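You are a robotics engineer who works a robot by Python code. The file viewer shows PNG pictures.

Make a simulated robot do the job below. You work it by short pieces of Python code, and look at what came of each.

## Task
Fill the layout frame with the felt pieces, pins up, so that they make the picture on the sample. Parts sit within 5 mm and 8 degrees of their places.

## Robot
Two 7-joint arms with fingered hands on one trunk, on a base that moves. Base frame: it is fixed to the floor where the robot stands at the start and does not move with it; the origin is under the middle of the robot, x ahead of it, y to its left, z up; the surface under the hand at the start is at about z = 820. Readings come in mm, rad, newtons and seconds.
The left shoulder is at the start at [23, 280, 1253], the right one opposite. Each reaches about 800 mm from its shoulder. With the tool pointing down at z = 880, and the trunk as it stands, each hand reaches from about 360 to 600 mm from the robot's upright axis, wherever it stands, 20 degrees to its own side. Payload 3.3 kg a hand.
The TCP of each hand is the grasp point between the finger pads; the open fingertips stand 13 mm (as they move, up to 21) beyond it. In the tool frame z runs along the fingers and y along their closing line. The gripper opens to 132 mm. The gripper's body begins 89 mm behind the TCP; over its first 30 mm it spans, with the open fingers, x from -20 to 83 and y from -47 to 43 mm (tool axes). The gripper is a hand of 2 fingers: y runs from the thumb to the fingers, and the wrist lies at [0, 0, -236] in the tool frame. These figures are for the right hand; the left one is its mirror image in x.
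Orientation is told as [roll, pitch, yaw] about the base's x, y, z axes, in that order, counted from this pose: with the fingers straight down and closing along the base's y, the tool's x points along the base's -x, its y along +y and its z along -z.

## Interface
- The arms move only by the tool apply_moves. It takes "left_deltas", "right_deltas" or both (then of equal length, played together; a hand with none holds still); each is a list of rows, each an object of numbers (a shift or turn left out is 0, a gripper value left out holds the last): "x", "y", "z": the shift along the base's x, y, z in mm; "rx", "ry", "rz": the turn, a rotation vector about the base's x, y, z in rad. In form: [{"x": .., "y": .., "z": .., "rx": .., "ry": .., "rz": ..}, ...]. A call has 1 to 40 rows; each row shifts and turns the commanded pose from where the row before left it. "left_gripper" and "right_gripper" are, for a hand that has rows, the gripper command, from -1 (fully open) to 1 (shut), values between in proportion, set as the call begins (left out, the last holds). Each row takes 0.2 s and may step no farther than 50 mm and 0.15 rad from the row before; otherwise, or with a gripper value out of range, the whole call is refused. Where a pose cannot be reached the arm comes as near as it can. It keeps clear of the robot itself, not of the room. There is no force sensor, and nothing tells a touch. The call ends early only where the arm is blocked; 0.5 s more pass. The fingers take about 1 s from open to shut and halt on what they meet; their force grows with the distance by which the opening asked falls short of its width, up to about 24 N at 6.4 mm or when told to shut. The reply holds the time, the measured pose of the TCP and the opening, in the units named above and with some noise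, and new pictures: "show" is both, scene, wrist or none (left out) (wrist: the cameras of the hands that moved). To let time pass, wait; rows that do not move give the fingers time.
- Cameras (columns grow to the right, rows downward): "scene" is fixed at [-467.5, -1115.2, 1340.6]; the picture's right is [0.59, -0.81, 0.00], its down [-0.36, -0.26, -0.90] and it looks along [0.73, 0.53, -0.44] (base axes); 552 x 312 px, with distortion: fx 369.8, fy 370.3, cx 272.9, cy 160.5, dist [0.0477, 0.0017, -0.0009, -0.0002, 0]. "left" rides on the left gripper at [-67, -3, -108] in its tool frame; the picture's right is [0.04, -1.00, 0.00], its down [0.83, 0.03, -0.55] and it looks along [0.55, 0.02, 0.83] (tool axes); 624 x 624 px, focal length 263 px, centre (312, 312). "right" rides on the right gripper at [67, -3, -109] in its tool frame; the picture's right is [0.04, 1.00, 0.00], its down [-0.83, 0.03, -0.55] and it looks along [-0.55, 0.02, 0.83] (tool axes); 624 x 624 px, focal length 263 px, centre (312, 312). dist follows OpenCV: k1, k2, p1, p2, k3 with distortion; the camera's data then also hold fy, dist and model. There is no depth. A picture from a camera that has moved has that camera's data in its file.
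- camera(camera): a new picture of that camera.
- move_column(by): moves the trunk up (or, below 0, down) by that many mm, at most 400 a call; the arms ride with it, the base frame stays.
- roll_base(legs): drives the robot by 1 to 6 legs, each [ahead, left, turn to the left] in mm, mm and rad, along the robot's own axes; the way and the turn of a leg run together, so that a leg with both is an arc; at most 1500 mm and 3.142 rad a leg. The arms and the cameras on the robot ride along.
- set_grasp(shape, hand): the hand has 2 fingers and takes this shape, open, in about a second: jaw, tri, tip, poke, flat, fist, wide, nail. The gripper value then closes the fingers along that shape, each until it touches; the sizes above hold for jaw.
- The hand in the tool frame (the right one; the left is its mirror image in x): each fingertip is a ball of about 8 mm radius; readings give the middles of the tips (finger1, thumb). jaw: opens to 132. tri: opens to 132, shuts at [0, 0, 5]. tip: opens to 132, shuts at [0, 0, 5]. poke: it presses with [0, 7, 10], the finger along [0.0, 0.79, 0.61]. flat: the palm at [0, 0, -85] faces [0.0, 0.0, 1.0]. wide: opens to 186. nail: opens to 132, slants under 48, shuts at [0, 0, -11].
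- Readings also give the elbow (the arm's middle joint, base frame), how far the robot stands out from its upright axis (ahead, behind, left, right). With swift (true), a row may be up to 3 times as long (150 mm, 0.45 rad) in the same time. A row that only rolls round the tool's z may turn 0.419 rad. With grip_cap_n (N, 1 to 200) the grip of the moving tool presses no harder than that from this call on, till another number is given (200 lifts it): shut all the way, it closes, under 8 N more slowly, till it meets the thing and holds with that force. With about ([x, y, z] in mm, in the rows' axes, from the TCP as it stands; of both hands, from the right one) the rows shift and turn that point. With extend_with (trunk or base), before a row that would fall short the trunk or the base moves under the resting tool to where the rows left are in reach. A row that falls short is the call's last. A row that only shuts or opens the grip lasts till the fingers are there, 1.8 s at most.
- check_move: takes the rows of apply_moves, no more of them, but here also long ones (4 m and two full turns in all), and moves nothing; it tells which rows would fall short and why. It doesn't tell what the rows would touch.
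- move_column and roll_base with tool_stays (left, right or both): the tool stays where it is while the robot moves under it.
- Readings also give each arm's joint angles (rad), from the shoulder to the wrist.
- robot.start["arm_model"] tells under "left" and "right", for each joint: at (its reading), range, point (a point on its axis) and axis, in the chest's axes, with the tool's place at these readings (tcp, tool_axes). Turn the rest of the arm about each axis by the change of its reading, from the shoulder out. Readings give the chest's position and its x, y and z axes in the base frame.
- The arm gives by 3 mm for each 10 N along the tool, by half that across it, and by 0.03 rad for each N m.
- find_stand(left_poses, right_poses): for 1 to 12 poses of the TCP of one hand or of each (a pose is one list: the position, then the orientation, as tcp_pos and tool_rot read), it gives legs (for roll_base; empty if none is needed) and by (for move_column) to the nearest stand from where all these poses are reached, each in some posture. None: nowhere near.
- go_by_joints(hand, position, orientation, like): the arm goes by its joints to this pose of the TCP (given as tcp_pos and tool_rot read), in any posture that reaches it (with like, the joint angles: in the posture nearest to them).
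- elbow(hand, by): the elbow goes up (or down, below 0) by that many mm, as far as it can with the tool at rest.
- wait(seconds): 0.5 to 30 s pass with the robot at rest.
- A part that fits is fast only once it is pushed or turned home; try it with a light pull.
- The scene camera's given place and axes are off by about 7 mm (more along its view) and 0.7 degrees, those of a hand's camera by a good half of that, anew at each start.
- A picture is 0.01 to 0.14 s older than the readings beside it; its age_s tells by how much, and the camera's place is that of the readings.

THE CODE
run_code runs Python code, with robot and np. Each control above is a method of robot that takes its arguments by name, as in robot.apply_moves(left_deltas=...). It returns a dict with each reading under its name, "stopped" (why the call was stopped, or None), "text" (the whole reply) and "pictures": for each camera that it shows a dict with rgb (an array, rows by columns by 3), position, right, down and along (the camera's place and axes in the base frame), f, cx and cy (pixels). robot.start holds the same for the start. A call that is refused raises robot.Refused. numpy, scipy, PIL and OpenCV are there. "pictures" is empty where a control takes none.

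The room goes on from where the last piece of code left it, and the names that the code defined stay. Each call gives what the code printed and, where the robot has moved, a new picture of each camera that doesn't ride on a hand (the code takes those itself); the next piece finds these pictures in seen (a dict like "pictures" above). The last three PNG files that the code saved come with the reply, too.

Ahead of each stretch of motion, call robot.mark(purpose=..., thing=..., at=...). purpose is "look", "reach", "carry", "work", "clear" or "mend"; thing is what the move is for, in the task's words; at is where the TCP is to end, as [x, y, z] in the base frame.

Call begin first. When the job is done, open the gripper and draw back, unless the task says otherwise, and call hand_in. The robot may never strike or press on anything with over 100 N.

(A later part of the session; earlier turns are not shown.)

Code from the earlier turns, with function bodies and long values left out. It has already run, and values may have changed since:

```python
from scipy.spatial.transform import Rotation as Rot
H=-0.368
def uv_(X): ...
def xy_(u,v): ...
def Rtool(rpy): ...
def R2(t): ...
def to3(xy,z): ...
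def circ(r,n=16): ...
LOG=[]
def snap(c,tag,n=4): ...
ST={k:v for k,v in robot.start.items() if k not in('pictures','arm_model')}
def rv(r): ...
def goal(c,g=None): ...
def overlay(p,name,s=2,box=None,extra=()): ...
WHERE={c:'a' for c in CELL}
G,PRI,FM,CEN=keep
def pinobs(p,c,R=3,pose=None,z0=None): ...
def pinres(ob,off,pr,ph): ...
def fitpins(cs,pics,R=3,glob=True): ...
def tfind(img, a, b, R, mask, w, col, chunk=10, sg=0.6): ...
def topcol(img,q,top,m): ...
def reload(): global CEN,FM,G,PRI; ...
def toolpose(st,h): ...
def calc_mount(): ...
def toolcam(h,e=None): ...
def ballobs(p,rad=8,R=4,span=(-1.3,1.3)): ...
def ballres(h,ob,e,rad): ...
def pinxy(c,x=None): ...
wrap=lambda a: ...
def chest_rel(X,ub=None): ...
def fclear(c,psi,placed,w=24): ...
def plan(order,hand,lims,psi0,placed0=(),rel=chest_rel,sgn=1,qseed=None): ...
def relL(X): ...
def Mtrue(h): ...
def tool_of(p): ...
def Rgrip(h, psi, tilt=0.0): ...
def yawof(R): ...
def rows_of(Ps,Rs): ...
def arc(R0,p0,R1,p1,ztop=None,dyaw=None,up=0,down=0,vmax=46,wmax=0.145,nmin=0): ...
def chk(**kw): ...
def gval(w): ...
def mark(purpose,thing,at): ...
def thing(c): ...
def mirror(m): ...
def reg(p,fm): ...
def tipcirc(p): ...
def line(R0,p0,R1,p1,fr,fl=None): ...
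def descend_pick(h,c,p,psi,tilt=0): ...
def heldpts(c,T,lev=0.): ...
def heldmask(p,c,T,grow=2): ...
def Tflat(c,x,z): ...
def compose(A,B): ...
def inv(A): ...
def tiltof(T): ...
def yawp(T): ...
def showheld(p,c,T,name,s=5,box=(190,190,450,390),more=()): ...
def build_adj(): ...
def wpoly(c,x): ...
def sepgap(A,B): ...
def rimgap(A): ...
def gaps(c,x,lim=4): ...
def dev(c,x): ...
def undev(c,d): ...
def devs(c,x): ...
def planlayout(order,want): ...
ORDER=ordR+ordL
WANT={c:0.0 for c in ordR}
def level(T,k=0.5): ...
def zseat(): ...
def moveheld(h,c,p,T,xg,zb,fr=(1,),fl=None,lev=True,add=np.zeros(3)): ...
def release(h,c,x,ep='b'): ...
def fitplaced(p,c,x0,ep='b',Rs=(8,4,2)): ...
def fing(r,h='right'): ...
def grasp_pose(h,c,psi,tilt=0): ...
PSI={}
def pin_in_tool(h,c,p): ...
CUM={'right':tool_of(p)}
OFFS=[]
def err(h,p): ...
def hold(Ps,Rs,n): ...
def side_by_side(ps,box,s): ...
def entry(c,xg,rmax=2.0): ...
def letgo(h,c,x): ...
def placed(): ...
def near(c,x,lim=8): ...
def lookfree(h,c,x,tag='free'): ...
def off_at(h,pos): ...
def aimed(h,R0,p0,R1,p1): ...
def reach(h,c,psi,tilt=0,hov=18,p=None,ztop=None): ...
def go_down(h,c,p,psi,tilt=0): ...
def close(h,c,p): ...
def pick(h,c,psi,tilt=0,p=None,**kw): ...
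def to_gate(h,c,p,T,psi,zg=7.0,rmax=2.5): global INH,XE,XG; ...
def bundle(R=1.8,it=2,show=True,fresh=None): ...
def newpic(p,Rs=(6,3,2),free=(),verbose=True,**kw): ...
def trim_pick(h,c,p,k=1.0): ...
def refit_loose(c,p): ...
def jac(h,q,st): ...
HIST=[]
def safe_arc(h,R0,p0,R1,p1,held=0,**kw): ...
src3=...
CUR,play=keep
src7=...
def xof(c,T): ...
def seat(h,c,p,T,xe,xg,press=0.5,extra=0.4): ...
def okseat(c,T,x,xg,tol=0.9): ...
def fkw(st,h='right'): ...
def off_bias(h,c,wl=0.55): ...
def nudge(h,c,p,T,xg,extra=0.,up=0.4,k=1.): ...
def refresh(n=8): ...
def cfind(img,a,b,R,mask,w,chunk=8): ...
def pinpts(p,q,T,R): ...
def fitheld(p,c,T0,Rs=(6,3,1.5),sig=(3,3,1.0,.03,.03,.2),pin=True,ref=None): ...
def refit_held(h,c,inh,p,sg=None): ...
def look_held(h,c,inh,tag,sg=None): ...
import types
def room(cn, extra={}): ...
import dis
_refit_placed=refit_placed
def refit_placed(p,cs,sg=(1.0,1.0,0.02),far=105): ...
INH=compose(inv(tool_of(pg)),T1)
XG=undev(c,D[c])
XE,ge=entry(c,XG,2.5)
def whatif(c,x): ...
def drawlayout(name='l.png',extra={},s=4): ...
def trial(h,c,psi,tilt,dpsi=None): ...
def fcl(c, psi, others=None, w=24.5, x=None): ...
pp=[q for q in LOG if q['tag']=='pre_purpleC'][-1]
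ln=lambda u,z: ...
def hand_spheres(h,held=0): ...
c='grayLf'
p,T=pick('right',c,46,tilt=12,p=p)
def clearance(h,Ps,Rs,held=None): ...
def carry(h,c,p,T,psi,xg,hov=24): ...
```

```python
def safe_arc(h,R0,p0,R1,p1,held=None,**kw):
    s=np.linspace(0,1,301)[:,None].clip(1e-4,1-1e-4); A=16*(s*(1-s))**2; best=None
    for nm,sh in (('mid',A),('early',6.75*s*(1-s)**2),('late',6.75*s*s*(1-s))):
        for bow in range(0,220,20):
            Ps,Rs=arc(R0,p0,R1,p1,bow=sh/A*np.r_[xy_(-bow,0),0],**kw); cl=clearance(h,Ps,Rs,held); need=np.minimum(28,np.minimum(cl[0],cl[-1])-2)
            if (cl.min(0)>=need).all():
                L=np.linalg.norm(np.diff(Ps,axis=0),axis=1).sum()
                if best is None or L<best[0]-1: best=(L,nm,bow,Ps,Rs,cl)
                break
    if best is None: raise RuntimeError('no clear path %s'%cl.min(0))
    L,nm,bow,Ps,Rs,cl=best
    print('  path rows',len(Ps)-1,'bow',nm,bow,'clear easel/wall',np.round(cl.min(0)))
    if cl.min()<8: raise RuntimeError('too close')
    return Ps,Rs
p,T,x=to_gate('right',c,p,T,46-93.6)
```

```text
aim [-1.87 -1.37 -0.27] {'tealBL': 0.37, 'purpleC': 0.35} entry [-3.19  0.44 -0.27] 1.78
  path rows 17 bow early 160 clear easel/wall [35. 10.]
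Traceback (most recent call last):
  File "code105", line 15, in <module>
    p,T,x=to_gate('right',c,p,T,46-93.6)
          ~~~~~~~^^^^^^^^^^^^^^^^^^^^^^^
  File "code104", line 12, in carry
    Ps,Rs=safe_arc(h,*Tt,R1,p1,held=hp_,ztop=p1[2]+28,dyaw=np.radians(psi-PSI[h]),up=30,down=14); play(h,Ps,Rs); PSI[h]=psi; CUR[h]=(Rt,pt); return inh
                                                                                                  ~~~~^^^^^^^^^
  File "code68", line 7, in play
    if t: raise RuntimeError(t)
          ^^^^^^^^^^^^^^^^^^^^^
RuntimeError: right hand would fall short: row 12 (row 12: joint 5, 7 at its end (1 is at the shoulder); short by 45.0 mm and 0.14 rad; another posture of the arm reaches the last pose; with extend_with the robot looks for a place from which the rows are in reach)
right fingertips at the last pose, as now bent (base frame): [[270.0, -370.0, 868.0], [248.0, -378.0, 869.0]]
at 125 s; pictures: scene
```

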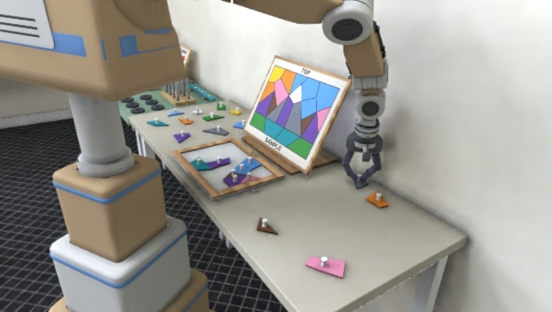

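```python
h='right'; Tt=tool_of(p); inh=compose(inv(Tt),T); hp_=heldpts(c,inh,-3.); hp_=np.r_[hp_,(hp_+np.roll(hp_,1,0))/2]
for hov,zt,dn in ((24,14,14),(24,10,8),(18,16,14),(16,16,16)):
    Rt,pt=compose(Tflat(c,XE,zseat()+hov),inv(compose(inv(Tt),level(T,0.)))); R1,p1=aimed(h,*Tt,Rt,pt)
    Ps,Rs=safe_arc(h,*Tt,R1,p1,held=hp_,ztop=p1[2]+zt,dyaw=np.radians(-93.6),up=30,down=dn)
    print(hov,zt,dn,chk(right_deltas=rows_of(Ps,Rs)))
print(np.round(np.c_[uv_(Ps),Ps[:,2]]),ST['right_joints'] if 'right_joints' in ST else list(ST))
```

```text
path rows 17 bow early 160 clear easel/wall [34. 10.]
24 14 14 right hand would fall short: row 12 (row 12: joint 5, 7 at its end (1 is at the shoulder); short by 11.0 mm and 0.035 rad; another posture of the arm reaches the last pose; with extend_with the robot looks for a place from which the rows are in reach)
right fingertips at the last pose, as now bent (base frame): [[270.0, -370.0, 868.0], [248.0, -379.0, 869.0]]
  path rows 17 bow early 160 clear easel/wall [32. 10.]
24 10 8 None
  path rows 17 bow early 160 clear easel/wall [33. 10.]
18 16 14 None
  path rows 17 bow early 160 clear easel/wall [33. 10.]
16 16 16 None
[[ 678. -587.  842.]
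 [ 678. -587.  854.]
 [ 673. -587.  872.]
 [ 632. -585.  873.]
 [ 587. -579.  874.]
 [ 543. -567.  876.]
 [ 502. -549.  877.]
 [ 464. -524.  878.]
 [ 432. -491.  879.]
 [ 407. -453.  880.]
 [ 389. -411.  880.]
 [ 379. -367.  881.]
 [ 374. -322.  881.]
 [ 375. -284.  881.]
 [ 377. -262.  881.]
 [ 378. -256.  875.]
 [ 378. -256.  868.]
 [ 378. -256.  865.]] ['stopped', 'text', 'time_s', 'left_tcp_pos', 'left_tool_rot', 'left_width', 'left_shape', 'left_fingertips', 'left_joint angles', 'left_elbow', 'right_tcp_pos', 'right_tool_rot', 'right_width', 'right_shape', 'right_fingertips', 'right_joint angles', 'right_elbow', 'trunk travel left (down, up)', 'robot x, y, heading', 'stands out', 'chest position', 'chest axes', "left joints allow a turn about the tool's z of", "right joints allow a turn about the tool's z of"]
at 125 s; pictures: scene
```

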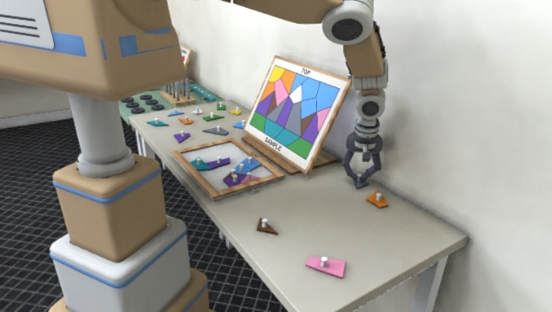

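```python
def carry(h,c,p,T,psi,xg,hov=22,zt=20,dn=14):
    Tt=tool_of(p); inh=compose(inv(Tt),T); Rt,pt=compose(Tflat(c,xg,zseat()+hov),inv(compose(inv(Tt),level(T,0.))))
    mark('carry',thing(c),pt-[0,0,hov]); R1,p1=aimed(h,*Tt,Rt,pt); hp_=heldpts(c,inh,-3.); hp_=np.r_[hp_,(hp_+np.roll(hp_,1,0))/2]
    Ps,Rs=safe_arc(h,*Tt,R1,p1,held=hp_,ztop=p1[2]+zt,dyaw=np.radians(psi-PSI[h]),up=30,down=dn); play(h,Ps,Rs); PSI[h]=psi; CUR[h]=(Rt,pt); return inh
def to_gate(h,c,p,T,psi,zg=7.0,rmax=2.5,**kw):
    global XG,XE,INH
    D,mg=planlayout(ORDER,WANT); XG=undev(c,D[c]); XE,ge=entry(c,XG,rmax); print('aim',devs(c,XG),gaps(c,XG),'entry',devs(c,XE),ge)
    INH=carry(h,c,p,T,psi,XE,**kw); p,T,x=look_held(h,c,INH,'hover'); INH=compose(inv(tool_of(p)),T)
    moveheld(h,c,p,T,XE,zg,(.35,.7,.92,1),(.6,1,1,1),lev=False); p,T,x=look_held(h,c,INH,'gate'); INH=compose(inv(tool_of(p)),T)
    showheld(p,c,T,'h.png',4,(160,130,480,390)); return p,T,x
p,T,x=to_gate('right',c,p,T,46-93.6,hov=18,zt=16)
```

```text
aim [-1.87 -1.37 -0.27] {'tealBL': 0.37, 'purpleC': 0.35} entry [-3.19  0.44 -0.27] 1.78
  path rows 17 bow early 160 clear easel/wall [33. 10.]
hover_grayLf t 128.9 w 8.1 dev [72.39  0.33 12.94] bottom 33.7..34.4 tilt [-0.7  0.4] gaps {'tealBL': -4.55, 'purpleC': -6.18, 'blueMid': -5.33, 'blueTop': 0.51} | slip [ 0.03 -0.09  0.44] [-0.6  0.4 -0.5] fit 25 0.28 cam 280 0.16
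  err [-28.04 -70.47  15.59] off [-31.54 -68.52  17.89  -0.1    0.29  13.73] [1.255, 0.115, -2.025, 1.95, -1.461, -0.501, 3.028]
  cmd [ 28.04  70.61 -27.04] [  0.    -0.   -13.21]
gate_grayLf t 130.3 w 8.1 dev [-1.54  1.76  0.16] bottom 3.3..5.6 tilt [-2.   0.5] gaps {'tealBL': 3.25, 'purpleC': 0.02} | slip [ 0.09 -0.73 -0.07] [-1.6 -0.2  0.5] fit 24 0.13 cam 229 0.15
  err [ 0.59 -1.33 -2.23] off [-30.95 -69.85  15.66   0.13   0.49  13.7 ] [1.251, -0.099, -2.065, 1.485, -1.3, -0.311, 2.985]
at 130 s; pictures: scene, h.png
```

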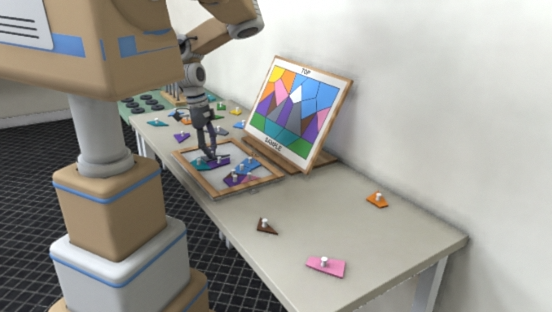

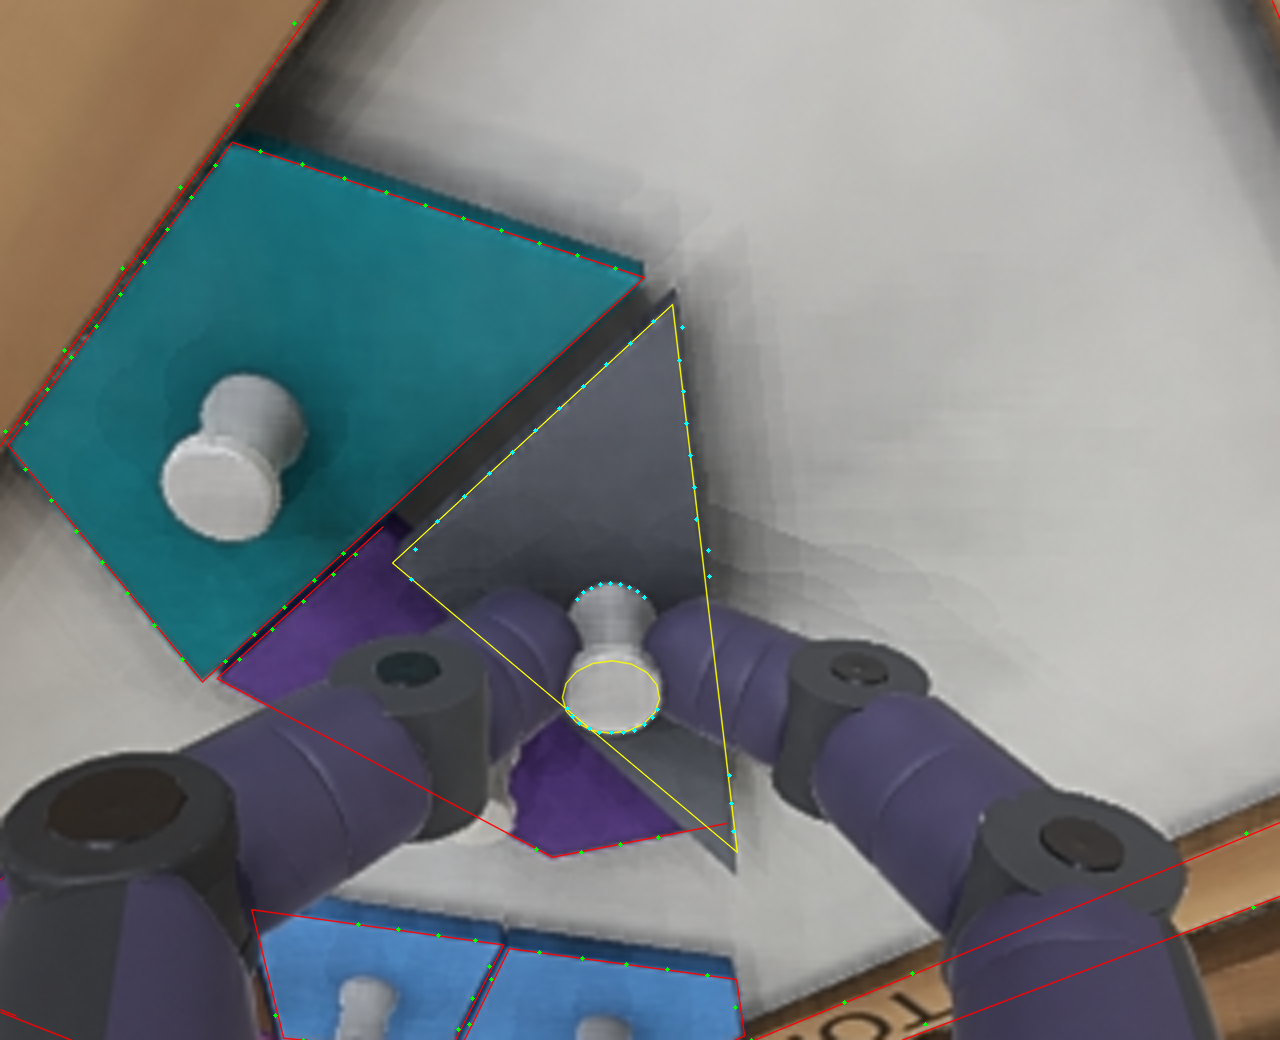

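```python
print(ST['text'][:700])
print(type(HIST),len(HIST),HIST[-2] if len(HIST)>1 and len(str(HIST[-2]))<900 else str(HIST[-2])[:900])
pg=[q for q in LOG if q['tag']=='grip_'+c][-1]
T2,info=fitheld(p,c,T,Rs=(6,4,2.5,1.8),sig=(1.5,1.5,1.5,.06,.06,.06),ref=pg['pinref']); x2=xof(c,T2)
print(devs(c,x2),np.round(heldpts(c,T2,-G['z'][1])[:,2]-G['z'][0]-G['z'][2],1),np.round(tiltof(T2),1),gaps(c,x2),info['edges'],info['med'])
refit_placed(p,placed()); print({k:devs(k,G['b_'+k]).tolist() for k in placed()})
showheld(p,c,T2,'h.png',6,(220,190,400,370))
```

```text
time_s: 130.3
left_tcp_pos: [170.7, 142.0, 989.5]
left_tool_rot: [0.0, -0.006, 3.033]
left_width: 24.4
left_shape: jaw
left_fingertips: [[0.2, 21.6, 4.9], [0.3, -21.0, 4.8]]
left_joint angles: [1.826, 1.223, -2.164, 2.162, -1.23, -0.124, 0.628]
left_elbow: [21.5, 257.9, 1369.6]
right_tcp_pos: [259.5, -374.7, 853.6]
right_tool_rot: [-0.013, -0.206, -1.17]
right_width: 8.1
right_shape: jaw
right_fingertips: [[0.5, 10.8, 3.6], [0.6, -10.9, 3.9]]
right_joint angles: [1.251, -0.099, -2.065, 1.485, -1.3, -0.311, 2.985]
right_elbow: [288.3, -487.9, 1251.8]
right joints allow a turn about the tool's z of: [0.0, -2.443]
trunk travel left (down, up): [-635.0, 126.0]
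robot x, y, heading: [-33.0, -307.3
<class 'list'> 26 {'h': 'right', 'rows': [{'x': 0.0, 'y': 0.0, 'z': 12.56118270534489, 'rx': 0.0, 'ry': 0.0, 'rz': 0.0}, {'x': -5.07856231402792, 'y': 1.9884085195071748, 'z': 17.64835357046661, 'rx': -4.374950985982337e-05, 'ry': 1.2369856125622287e-05, 'rz': -0.016930394297793055}, {'x': -36.954351065249625, 'y': 16.280699231555104, 'z': 1.5495468027960442, 'rx': -0.0003168786476407201, 'ry': 0.00011448872119196177, 'rz': -0.1253861960870356}, {'x': -39.68903972124667, 'y': 22.03631529471943, 'z': 1.7255672794559587, 'rx': -0.00033611773283108735, 'ry': 0.00017494057172175309, 'rz': -0.14098884736963285}, {'x': -36.74134036831731, 'y': 26.644687542217184, 'z': 1.6793150123797886, 'rx': -0.0003082112981592742, 'ry': 0.00022044520326860108, 'rz': -0.14099421851263297}, {'x': -32.36052572130251, 'y': 31.802727637929365, 'z': 1.5847324387808612, 'rx': -0.00027419399034811737, 'ry': 0.0002615901442438954, 'r
[-1.11  2.2  -0.23] [ 0.   4.8 10.5] [-6.7 -1.6] {'tealBL': 3.92, 'purpleC': -0.2} [(0, 12), (1, 7), (2, 13)] 0.14
  moved {'purpleC': [-2.23, -0.83, -0.37]}
{'tealBL': [-0.11, -0.84, -0.41], 'purpleC': [-2.23, -0.83, -0.37], 'brownRt': [0.94, -1.32, -0.23], 'purpleRt': [0.63, -1.33, -0.41], 'pinkRt': [-0.25, -0.37, -0.51], 'blueMid': [-0.03, -1.9, -0.11], 'blueTop': [0.3, -1.01, 0.63]}
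at 130 s; pictures: h.png
```

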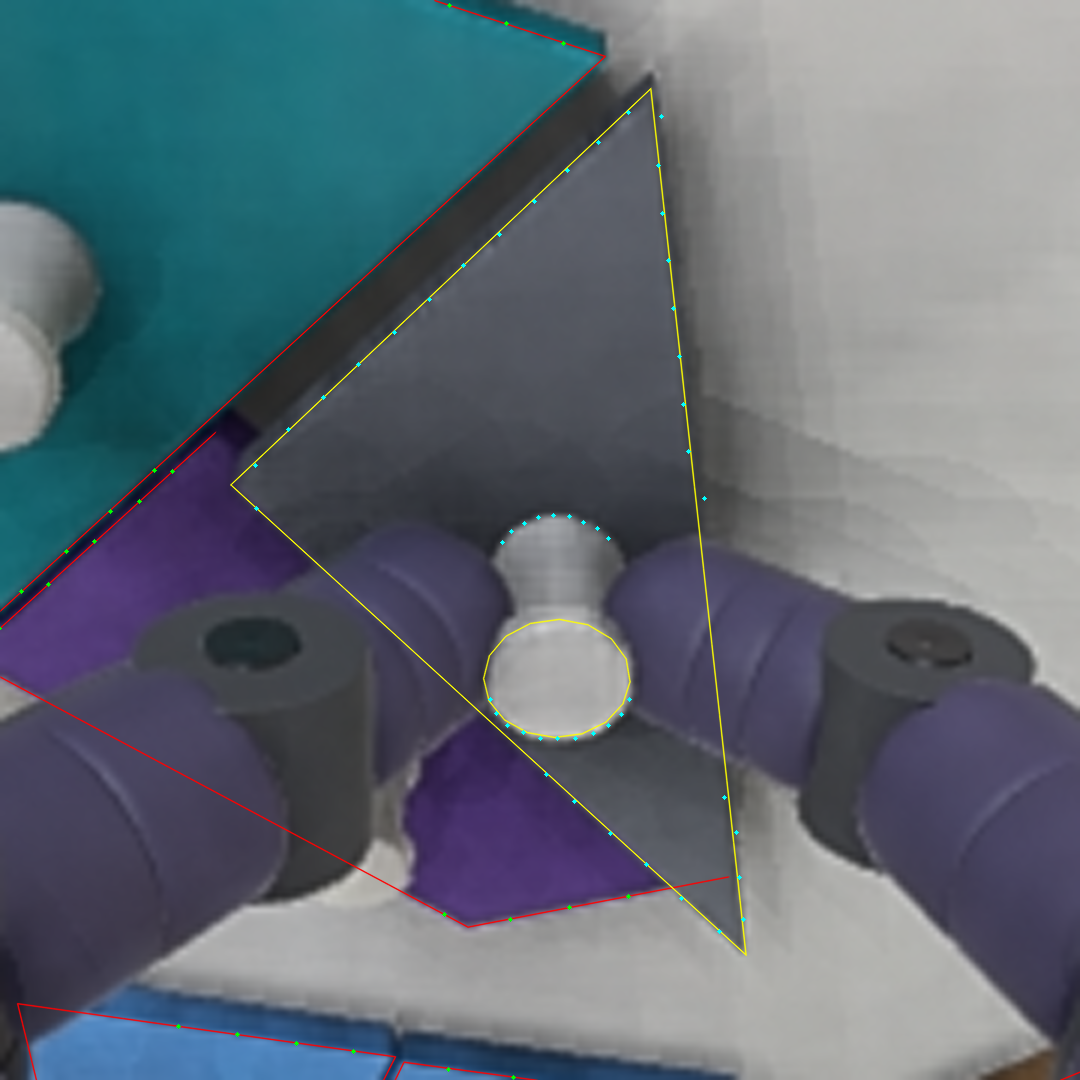

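```python
T=T2; x=x2; p['T']=T; INH=compose(inv(tool_of(p)),T)
print('level',np.round(level(T,0.)[1]-T[1],2),np.round(tiltof(level(T,0.)),1),np.round(pinxy(c,xof(c,T))-T[1][:2],2))
# re-anchor the bookkeeping of commanded poses after the short move
sh=np.array([-27.7,-71.3,14.5]); CUM['right']=(rv(np.radians([0,0,13.6]))@CUM['right'][0],CUM['right'][1]+sh)
print([ (o[1],np.round(o[3],1)) for o in OFFS[-3:]])
for o in OFFS[-2:]: o[3][:3]-=sh; o[3][5]-=13.6
print([ (o[1],np.round(o[3],1)) for o in OFFS[-3:]])
_play=play
def play(h,Ps,Rs,g=None,check=True,**kw):
    t0=np.array(ST[h+'_tcp_pos']); r=_play(h,Ps,Rs,g,check,**kw); d=np.array(r[h+'_tcp_pos'])-t0-(Ps[-1]-Ps[0])
    if np.linalg.norm(d)>7: raise RuntimeError('ended short by %s\n%s'%(np.round(d),r['text'][-600:]))
    return r
D,mg=planlayout(ORDER,WANT); XG=undev(c,D[c]); XE,ge=entry(c,XG,2.5); print('aim',devs(c,XG),gaps(c,XG),'entry',devs(c,XE),ge)
mark('mend',thing(c),tool_of(p)[1]-[0,0,5])
R0,p0=tool_of(p); Tl=level(T,0.); d=np.r_[pinxy(c,XE)-pinxy(c,xof(c,T)),zseat()-0.5-Tl[1][2]]; print(np.round(d,2))
```

```text
level [0. 0. 0.] [-0.  0.] [0. 0.]
[('down_grayLf', array([-3.4,  1.2,  1.9, -0.4,  0.2, -0.1])), ('hover_grayLf', array([-31.5, -68.5,  17.9,  -0.1,   0.3,  13.7])), ('gate_grayLf', array([-31. , -69.9,  15.7,   0.1,   0.5,  13.7]))]
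[('down_grayLf', array([-3.4,  1.2,  1.9, -0.4,  0.2, -0.1])), ('hover_grayLf', array([-3.8,  2.8,  3.4, -0.1,  0.3,  0.1])), ('gate_grayLf', array([-3.3,  1.4,  1.2,  0.1,  0.5,  0.1]))]
aim [-1.59 -1.32 -0.36] {'tealBL': 0.47, 'purpleC': 0.34} entry [-3.34  0.09 -0.36] 1.87
[-1.16  2.84 -5.61]
at 130 s; pictures: none, as the robot has not moved
```

```python
d=np.array([-1.1,2.1,-5.2])
Ps=[p0,p0+d*[1,1,0],p0+d*[1,1,.5],p0+d,p0+d]; play('right',np.array(Ps),[R0]*5)
p,T,x=look_held('right',c,INH,'seat',sg=(1.5,1.5,.8,.08,.08,.05))
pg=[q for q in LOG if q['tag']=='grip_'+c][-1]
T,info=fitheld(p,c,Tflat(c,x,zseat()),Rs=(6,4,2.5,1.8),sig=(2.5,2.5,1.5,.06,.06,.06),ref=pg['pinref']); x=xof(c,T); p['T']=T; INH=compose(inv(tool_of(p)),T)
print(devs(c,x),np.round(heldpts(c,T,-G['z'][1])[:,2]-G['z'][0]-G['z'][2],1),np.round(tiltof(T),1),gaps(c,x),info['edges'],info['med'])
showheld(p,c,T,'h.png',6,(220,190,400,370))
```

```text
seat_grayLf t 131.3 w 8.1 dev [-4.16  0.41  0.02] bottom -1.2..0.0 tilt [ 0.2 -1.1] gaps {'tealBL': 1.98, 'purpleC': 2.85} | slip [ 0.23  0.8  -0.52] [7.  0.5 0.4] fit 25 0.23 cam 222 0.17
  err [ 0.3  0.6 -0. ] off [-2.92  1.97  1.27  0.06  0.55  0.08] [1.237, -0.113, -2.07, 1.456, -1.292, -0.314, 2.972]
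[-4.05  1.01  0.54] [-1.4 -2.4  0.9] [ 0.2 -2.8] {'tealBL': 2.3, 'purpleC': 2.55} [(0, 11), (1, 5), (2, 11)] 0.21
at 131 s; pictures: scene, h.png
```

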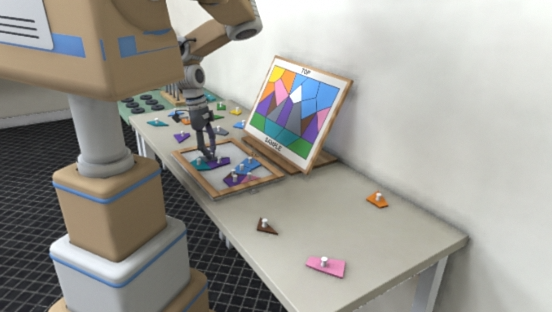

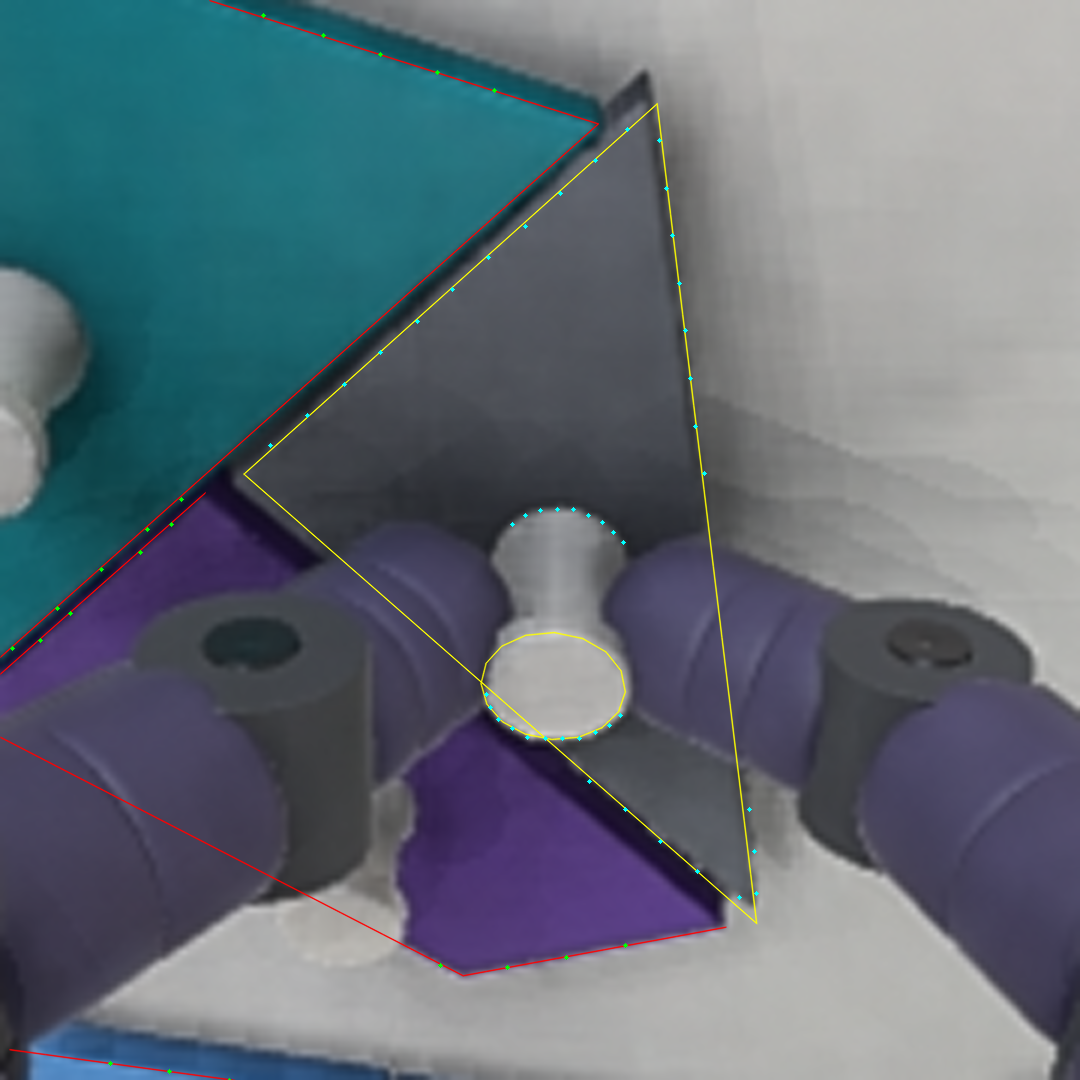

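```python
x=fitplaced(p,c,undev(c,np.array([-4.1,0.2,0.])),Rs=(2.5,2,1.5))
print(x, WHERE[c])
WHERE[c]=None
x=G['b_'+c].copy(); print(devs(c,x),gaps(c,x))
T=Tflat(c,x,zseat()); showheld(p,c,T,'h.png',6,(220,190,400,370))
```

```text
(array([ 260.66 , -376.254,   -1.938]), (array([[-0.359,  0.933, -0.   ],
       [-0.933, -0.359,  0.001],
       [ 0.001,  0.001,  1.   ]]), array([ 260.699, -375.609,  831.703])), {'n': 27, 'edges': [(0, 11), (1, 6), (2, 10)], 'med': 0.35, 'dx': array([ 0.353, -0.005, -0.059, -0.001, -0.   ,  0.001])}) None
Traceback (most recent call last):
  File "code111", line 4, in <module>
    x=G['b_'+c].copy(); print(devs(c,x),gaps(c,x))
      ~^^^^^^^^
KeyError: 'b_grayLf'
at 131 s; pictures: none, as the robot has not moved
```

```python
def fit_down(p,c,x0,n=2):
    # the held piece stands flat on the floor: fit it like a laid one
    G['b_'+c]=x0.copy(); w=WHERE[c]; WHERE[c]='b'; p['where'][c]='b'; p['heldmask']=None
    for _ in range(n): _refit_placed(p,[c],(1.5,1.5,.03))
    WHERE[c]=w; x=G['b_'+c].copy(); T=Tflat(c,x,zseat()); p['T']=T; return T,x
T,x=fit_down(p,c,undev(c,np.array([-4.0,0.0,0.])))
print(devs(c,x),gaps(c,x)); overlay(p,'h.png',6,(220,190,400,370),[(to3(circ(G['pr'][1])+pinxy(c,x),zseat()+G['ph'][0]),(255,255,0))])
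```

```text
moved {'grayLf': [-4.06, -0.24, 0.88]}
[-4.06 -0.24  0.91] {'tealBL': 0.85, 'purpleC': 2.32}
at 131 s; pictures: h.png
```

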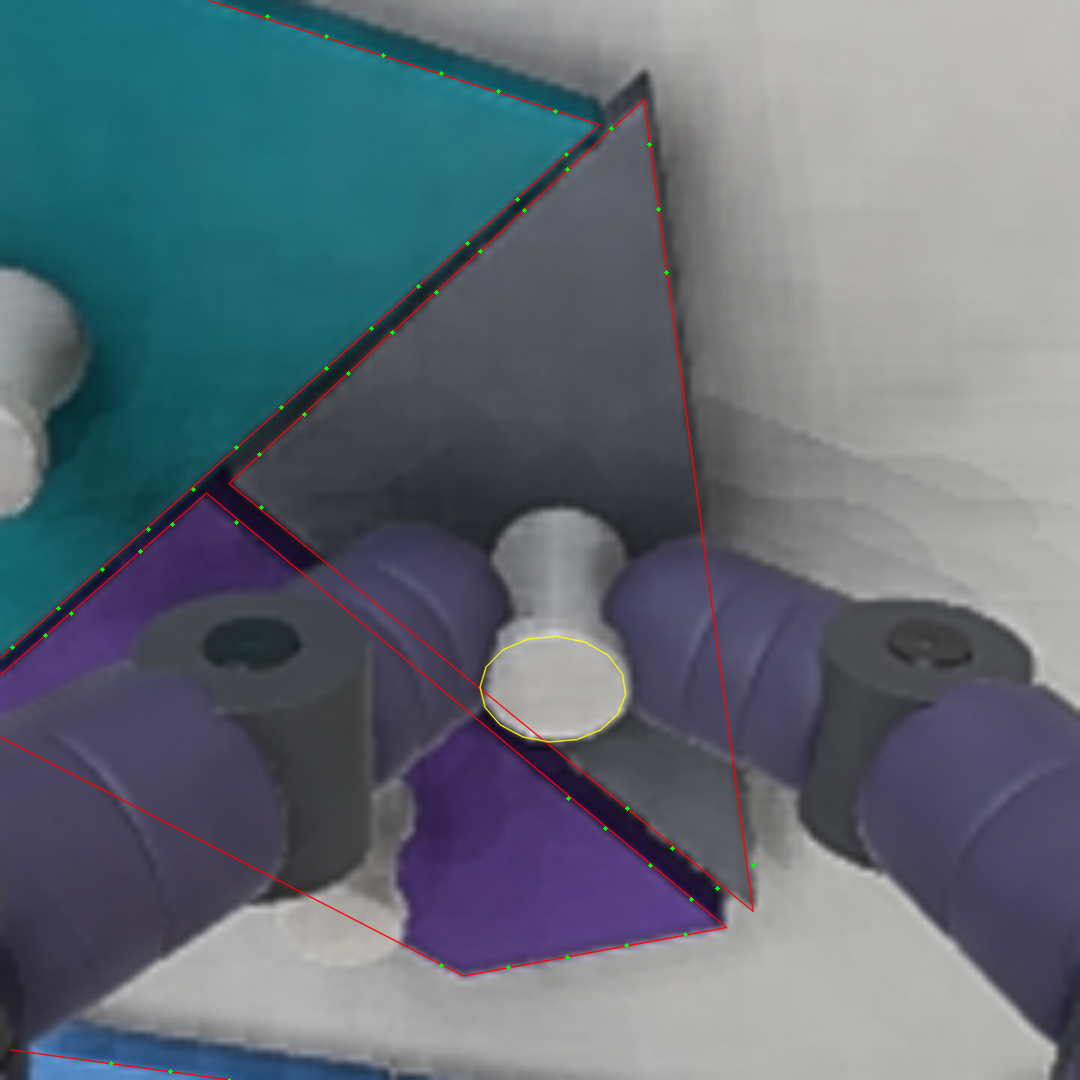

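```python
def look_down(h,c,x0,tag='slide',name='s.png'):
    p=snap(h,tag+'_'+c); reg(p,'closed'); p['where'][c]=None
    p['heldmask']=heldmask(p,c,Tflat(c,x0,zseat()),4); newpic(p,(5,3,1.5),verbose=False); err(h,p); p['held']=c
    T,x=fit_down(p,c,x0); refit_placed(p,[k for k in placed() if k!=c]); print(tag,'t',ST['time_s'],'dev',devs(c,x),gaps(c,x),ST[h+'_fingertips'])
    overlay(p,name,4,(160,130,480,390),[(to3(circ(G['pr'][1])+pinxy(c,x),zseat()+G['ph'][0]),(255,255,0))]); return p,T,x
def slide(h,c,p,x,xg,krot=1.0,dz=0.0,k=1.0):
    R0,p0=tool_of(p); a=wrap(xg[2]-x[2])*krot; o=np.r_[pinxy(c,x),p0[2]]; d=np.r_[(pinxy(c,xg)-pinxy(c,x))*k,dz]
    f=lambda s:(rv(np.array([0,0,a*s]))@R0,o+rv(np.array([0,0,a*s]))@(p0-o)+d*s)
    L=[f(s) for s in ((0,.55,1,1) if np.linalg.norm(d)>1.5 else (0,1,1))]; mark('carry',thing(c),L[-1][1]); print('  slide',np.round(d,2),round(np.degrees(a),2))
    play(h,np.array([l[1] for l in L]),[l[0] for l in L]); return look_down(h,c,x+(xg-x)*[1,1,0]+[0,0,a])
p,T,x=slide('right',c,p,x,undev(c,np.array([-1.45,-1.1,-0.006])),krot=.6,dz=0.4)
```

```text
slide [-1.73 -2.13  0.4 ] -0.75
  err [-0.31 -0.66 -0.47] off [-3.34  1.32  0.8   0.1   0.56  0.3 ] [1.234, -0.103, -2.068, 1.473, -1.295, -0.321, 2.988]
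  moved {'purpleC': [-1.35, -0.75, -0.47]}
slide t 132.1 dev [-1.25 -1.03 -0.08] {'tealBL': 0.98, 'purpleC': 0.72} [[0.5, 10.8, 3.6], [0.6, -10.9, 3.9]]
at 132 s; pictures: scene, s.png
```

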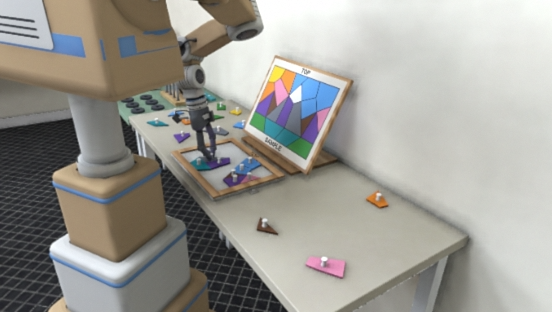

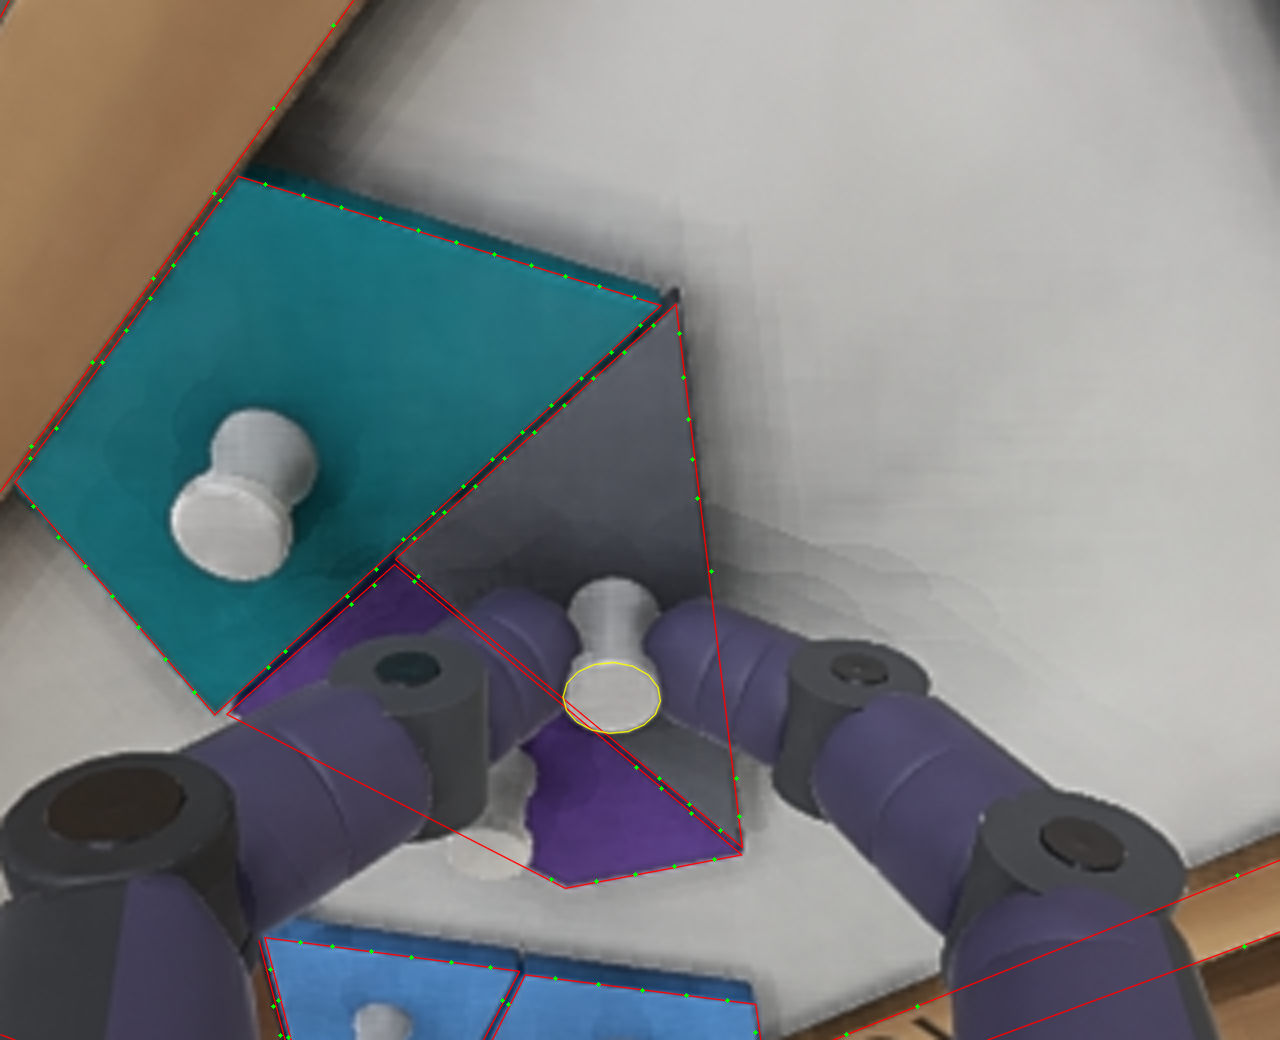

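```python
p,x=letgo('right',c,x)
pl=placed()
for k in ('brownLf','pinkLf','orangeTop'):
    tr=np.degrees(wrap(goal(k)[2]-G['a_'+k][2])); print(k,round(tr),[(ps,fcl(k,ps,pl)) for ps in range(-40,200,20)]); pl=pl+[k]
```

```text
t 133.1 w 25.7 [[0.2, 20.1, 5.1], [0.2, -21.3, 3.9]]
  moved {'grayLf': [-0.84, -1.04, -0.08]}
free t 133.1 w 25.7 dev [-0.84  0.06 -0.34] [-0.84 -1.04 -0.08] gaps {'tealBL': 1.12, 'purpleC': 0.26} fit 28 0.23 cam 260 0.16
brownLf 97 [(-40, 16.6), (-20, 13.4), (0, 6.7), (20, -2.6), (40, -12.2), (60, -5.8), (80, 4.0), (100, 11.6), (120, 16.0), (140, 16.6), (160, 13.4), (180, 6.7)]
pinkLf -76 [(-40, -3.0), (-20, -4.8), (0, 3.3), (20, 13.4), (40, 20.7), (60, 23.8), (80, 22.1), (100, 16.0), (120, 6.3), (140, -3.0), (160, -4.8), (180, 3.3)]
orangeTop 179 [(-40, -1.5), (-20, 3.7), (0, 13.4), (20, 22.6), (40, 27.4), (60, 27.1), (80, 21.7), (100, 12.2), (120, 2.7), (140, -1.5), (160, 3.7), (180, 13.4)]
at 133 s; pictures: scene
```

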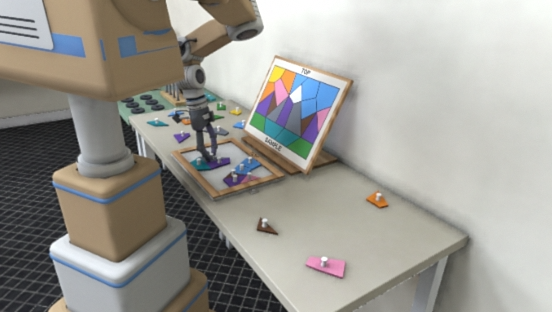

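```python
for k in ('brownLf','pinkLf','grayLf','purpleC','tealBL','orangeTop'):
    print(k,np.round(G['pin_'+k],1),np.round(R2(-goal(k)[2])@(pinxy(k,goal(k))-G['frame'][:2])+[135,90],1))
print([(ps,round(fclear('brownLf',np.radians(ps),placed()),1)) for ps in range(-40,140,20)])
drawlayout()
```

```text
brownLf [-1.  -0.3] [62.9 78.5]
pinkLf [-6.3 -2.3] [ 65.7 117.3]
grayLf [-0.6 -0.2] [92.8 66.5]
purpleC [0.2 2.1] [128.6  76.6]
tealBL [-0.7 -1.9] [105.   20.1]
orangeTop [-4.   1.5] [ 79.3 158.1]
[(-40, np.float64(-3.8)), (-20, np.float64(-7.2)), (0, np.float64(-2.6)), (20, np.float64(5.0)), (40, np.float64(12.3)), (60, np.float64(19.0)), (80, np.float64(17.8)), (100, np.float64(11.1)), (120, np.float64(3.6))]
at 133 s; pictures: l.png
```

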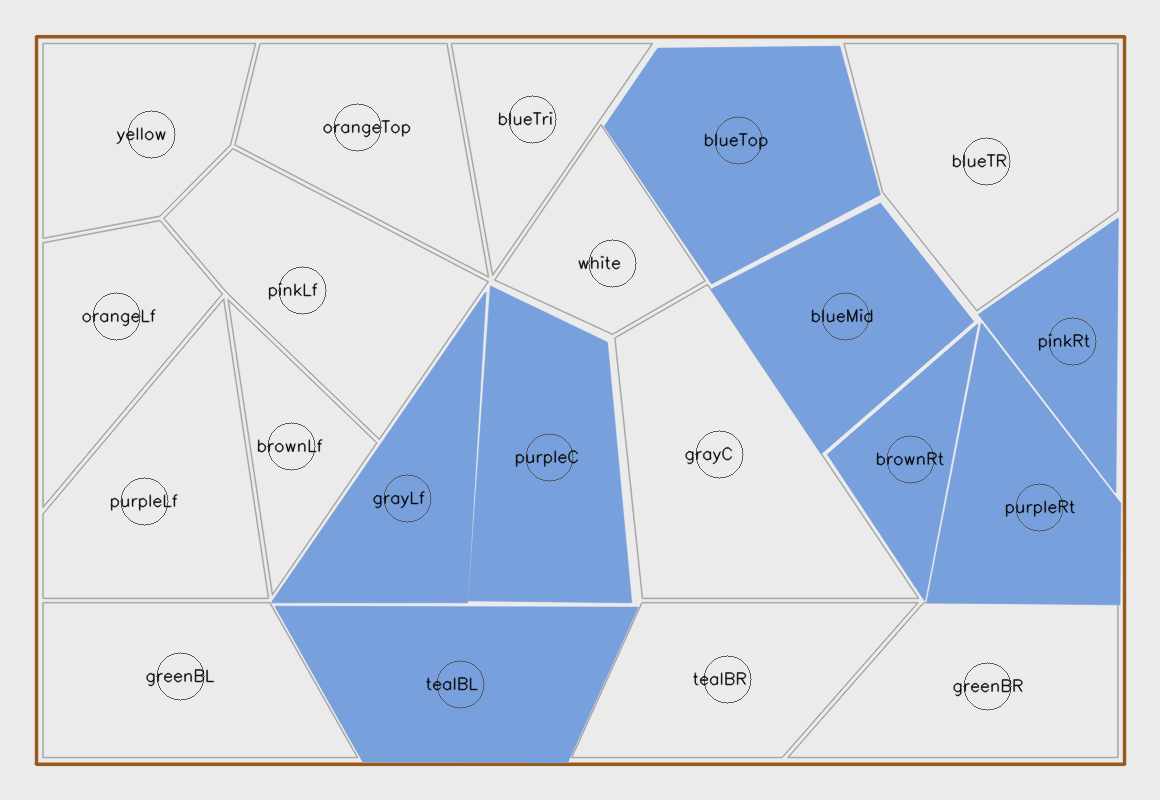

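```python
print(H,[np.round(np.degrees(yawof(Rgrip('right',ps))-H),1) for ps in (0,40,60)])
o=pinxy('brownLf',goal('brownLf')); d=pinxy('grayLf',G['b_grayLf'])-o; print(o,d,pinxy('grayLf',goal('grayLf'))-o,Rgrip('right',60)[:2,1])
print([(ps,fcl('brownLf',ps)) for ps in range(-40,140,20)])
```

```text
-0.368 [np.float64(-67.2), np.float64(-27.2), np.float64(-7.2)]
[ 280.639 -355.712] [-22.619 -22.485] [-21.958 -23.644] [0.474 0.88 ]
[(-40, 16.6), (-20, 13.4), (0, 6.7), (20, -2.6), (40, -12.2), (60, -5.8), (80, 4.0), (100, 11.6), (120, 16.0)]
at 133 s; pictures: none, as the robot has not moved
```

```python
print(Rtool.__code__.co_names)
def gl_used(f):
    out=set()
    def rec(co):
        for i in dis.get_instructions(co):
            if i.opname=='LOAD_GLOBAL': out.add(i.argval)
        for k in co.co_consts:
            if isinstance(k,types.CodeType): rec(k)
    rec(f.__code__); return out
use={}
for n_,f_ in list(globals().items()):
    if isinstance(f_,types.FunctionType) and f_.__globals__ is globals():
        for g_ in gl_used(f_):
            if g_ in globals() and not callable(globals()[g_]) and not isinstance(globals()[g_],types.ModuleType): use.setdefault(g_,[]).append(n_)
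print({k_:(v_ if len(k_)<4 and len(v_)<6 else len(v_)) for k_,v_ in use.items()})
```

```text
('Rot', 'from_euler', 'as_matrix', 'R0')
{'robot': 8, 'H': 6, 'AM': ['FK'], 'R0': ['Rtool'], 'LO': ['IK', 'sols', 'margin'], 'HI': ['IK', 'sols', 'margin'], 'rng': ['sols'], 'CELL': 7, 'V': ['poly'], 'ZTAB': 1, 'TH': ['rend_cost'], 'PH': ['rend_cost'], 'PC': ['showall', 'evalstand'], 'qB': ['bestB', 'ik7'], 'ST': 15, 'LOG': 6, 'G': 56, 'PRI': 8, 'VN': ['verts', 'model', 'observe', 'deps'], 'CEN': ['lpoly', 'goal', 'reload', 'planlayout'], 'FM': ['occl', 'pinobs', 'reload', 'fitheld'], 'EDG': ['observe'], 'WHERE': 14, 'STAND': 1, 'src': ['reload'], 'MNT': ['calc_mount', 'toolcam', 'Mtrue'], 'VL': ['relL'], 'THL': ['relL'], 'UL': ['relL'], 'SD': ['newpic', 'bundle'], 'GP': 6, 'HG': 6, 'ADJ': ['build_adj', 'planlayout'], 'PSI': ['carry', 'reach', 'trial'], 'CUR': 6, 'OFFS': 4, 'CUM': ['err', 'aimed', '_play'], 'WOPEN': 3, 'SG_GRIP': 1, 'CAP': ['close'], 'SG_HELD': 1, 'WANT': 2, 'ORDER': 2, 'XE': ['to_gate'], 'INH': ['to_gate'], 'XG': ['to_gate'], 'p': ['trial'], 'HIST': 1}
at 133 s; pictures: none, as the robot has not moved
```

```python
def Rtool(rpy): return Rot.from_euler('xyz',rpy).as_matrix()@np.diag([-1.,1,-1])
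print(np.round(Rtool(ST['right_tool_rot']).T@tool_of(p)[0],2))
pl=placed()
for k in ('brownLf','pinkLf','orangeTop'):
    tr=np.degrees(wrap(goal(k)[2]-G['a_'+k][2])); print(k,round(tr),[(ps,fcl(k,ps,pl)) for ps in range(-40,200,20)]); pl=pl+[k]
```

```text
[[ 1. -0.  0.]
 [ 0.  1. -0.]
 [-0.  0.  1.]]
brownLf 97 [(-40, -6.3), (-20, -11.9), (0, -2.1), (20, 7.1), (40, 13.6), (60, 16.6), (80, 15.8), (100, 11.3), (120, 3.6), (140, -6.3), (160, -11.9), (180, -2.1)]
pinkLf -76 [(-40, 16.5), (-20, 22.3), (0, 23.7), (20, 20.4), (40, 12.8), (60, 2.7), (80, -5.1), (100, -2.5), (120, 7.0), (140, 16.5), (160, 22.3), (180, 23.7)]
orangeTop 179 [(-40, 24.9), (-20, 27.9), (0, 25.7), (20, 18.6), (40, 8.5), (60, 0.2), (80, -0.6), (100, 7.0), (120, 17.1), (140, 24.9), (160, 27.9), (180, 25.7)]
at 133 s; pictures: none, as the robot has not moved
```

```python
s_=src3[src3.index('def arc('):src3.index('CUR={}')].replace("bow=0):","bow=0,ease=1.):").replace("    dl=np.linalg.norm(np.diff(Pp,axis=0),axis=1);","    f=1-(1-f)**ease if ease>=1 else f**(1/ease)\n    dl=np.linalg.norm(np.diff(Pp,axis=0),axis=1);")
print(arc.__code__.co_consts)
exec(s_); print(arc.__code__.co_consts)
s_=src7[src7.index('def reach('):src7.index('def go_down(')].replace("ztop=None):","ztop=None,ease=1.):").replace("down=24)","down=24,ease=ease)")
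exec(s_)
c='brownLf'
p,T=pick('right',c,-20,p=p,ease=3,ztop=885)
p,T,x=to_gate('right',c,p,T,77)
```

```text
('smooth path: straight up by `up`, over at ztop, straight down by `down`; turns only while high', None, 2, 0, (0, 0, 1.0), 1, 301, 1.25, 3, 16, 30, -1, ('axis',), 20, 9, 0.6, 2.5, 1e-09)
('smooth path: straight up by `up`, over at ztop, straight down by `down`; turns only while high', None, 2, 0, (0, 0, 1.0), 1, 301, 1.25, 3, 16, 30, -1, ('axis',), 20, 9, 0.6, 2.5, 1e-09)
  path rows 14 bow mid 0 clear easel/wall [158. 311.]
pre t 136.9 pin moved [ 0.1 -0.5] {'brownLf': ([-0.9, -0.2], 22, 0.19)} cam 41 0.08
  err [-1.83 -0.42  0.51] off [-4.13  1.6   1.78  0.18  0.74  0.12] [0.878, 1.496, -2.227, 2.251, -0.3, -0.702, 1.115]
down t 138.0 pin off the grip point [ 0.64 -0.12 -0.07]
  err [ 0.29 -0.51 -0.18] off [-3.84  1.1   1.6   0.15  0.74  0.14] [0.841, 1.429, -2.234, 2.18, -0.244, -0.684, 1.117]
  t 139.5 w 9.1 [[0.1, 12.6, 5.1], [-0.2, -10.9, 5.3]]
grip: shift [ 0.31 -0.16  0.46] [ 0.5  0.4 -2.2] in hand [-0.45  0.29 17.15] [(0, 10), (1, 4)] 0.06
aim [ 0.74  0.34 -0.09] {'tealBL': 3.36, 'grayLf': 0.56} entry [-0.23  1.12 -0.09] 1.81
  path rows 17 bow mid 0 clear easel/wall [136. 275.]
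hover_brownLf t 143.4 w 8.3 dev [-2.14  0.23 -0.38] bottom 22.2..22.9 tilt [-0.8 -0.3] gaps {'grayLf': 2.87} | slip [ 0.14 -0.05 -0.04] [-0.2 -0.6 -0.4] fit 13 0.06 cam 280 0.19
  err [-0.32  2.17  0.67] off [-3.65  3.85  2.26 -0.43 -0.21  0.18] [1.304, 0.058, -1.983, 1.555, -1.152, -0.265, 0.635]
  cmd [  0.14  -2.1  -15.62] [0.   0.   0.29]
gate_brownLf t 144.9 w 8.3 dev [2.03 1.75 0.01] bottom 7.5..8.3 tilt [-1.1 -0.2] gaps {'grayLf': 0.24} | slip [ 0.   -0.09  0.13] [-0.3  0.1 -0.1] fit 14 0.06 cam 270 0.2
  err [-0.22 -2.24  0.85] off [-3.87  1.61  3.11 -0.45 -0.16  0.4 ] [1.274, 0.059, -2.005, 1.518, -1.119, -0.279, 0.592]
at 145 s; pictures: scene, g.png, h.png
```

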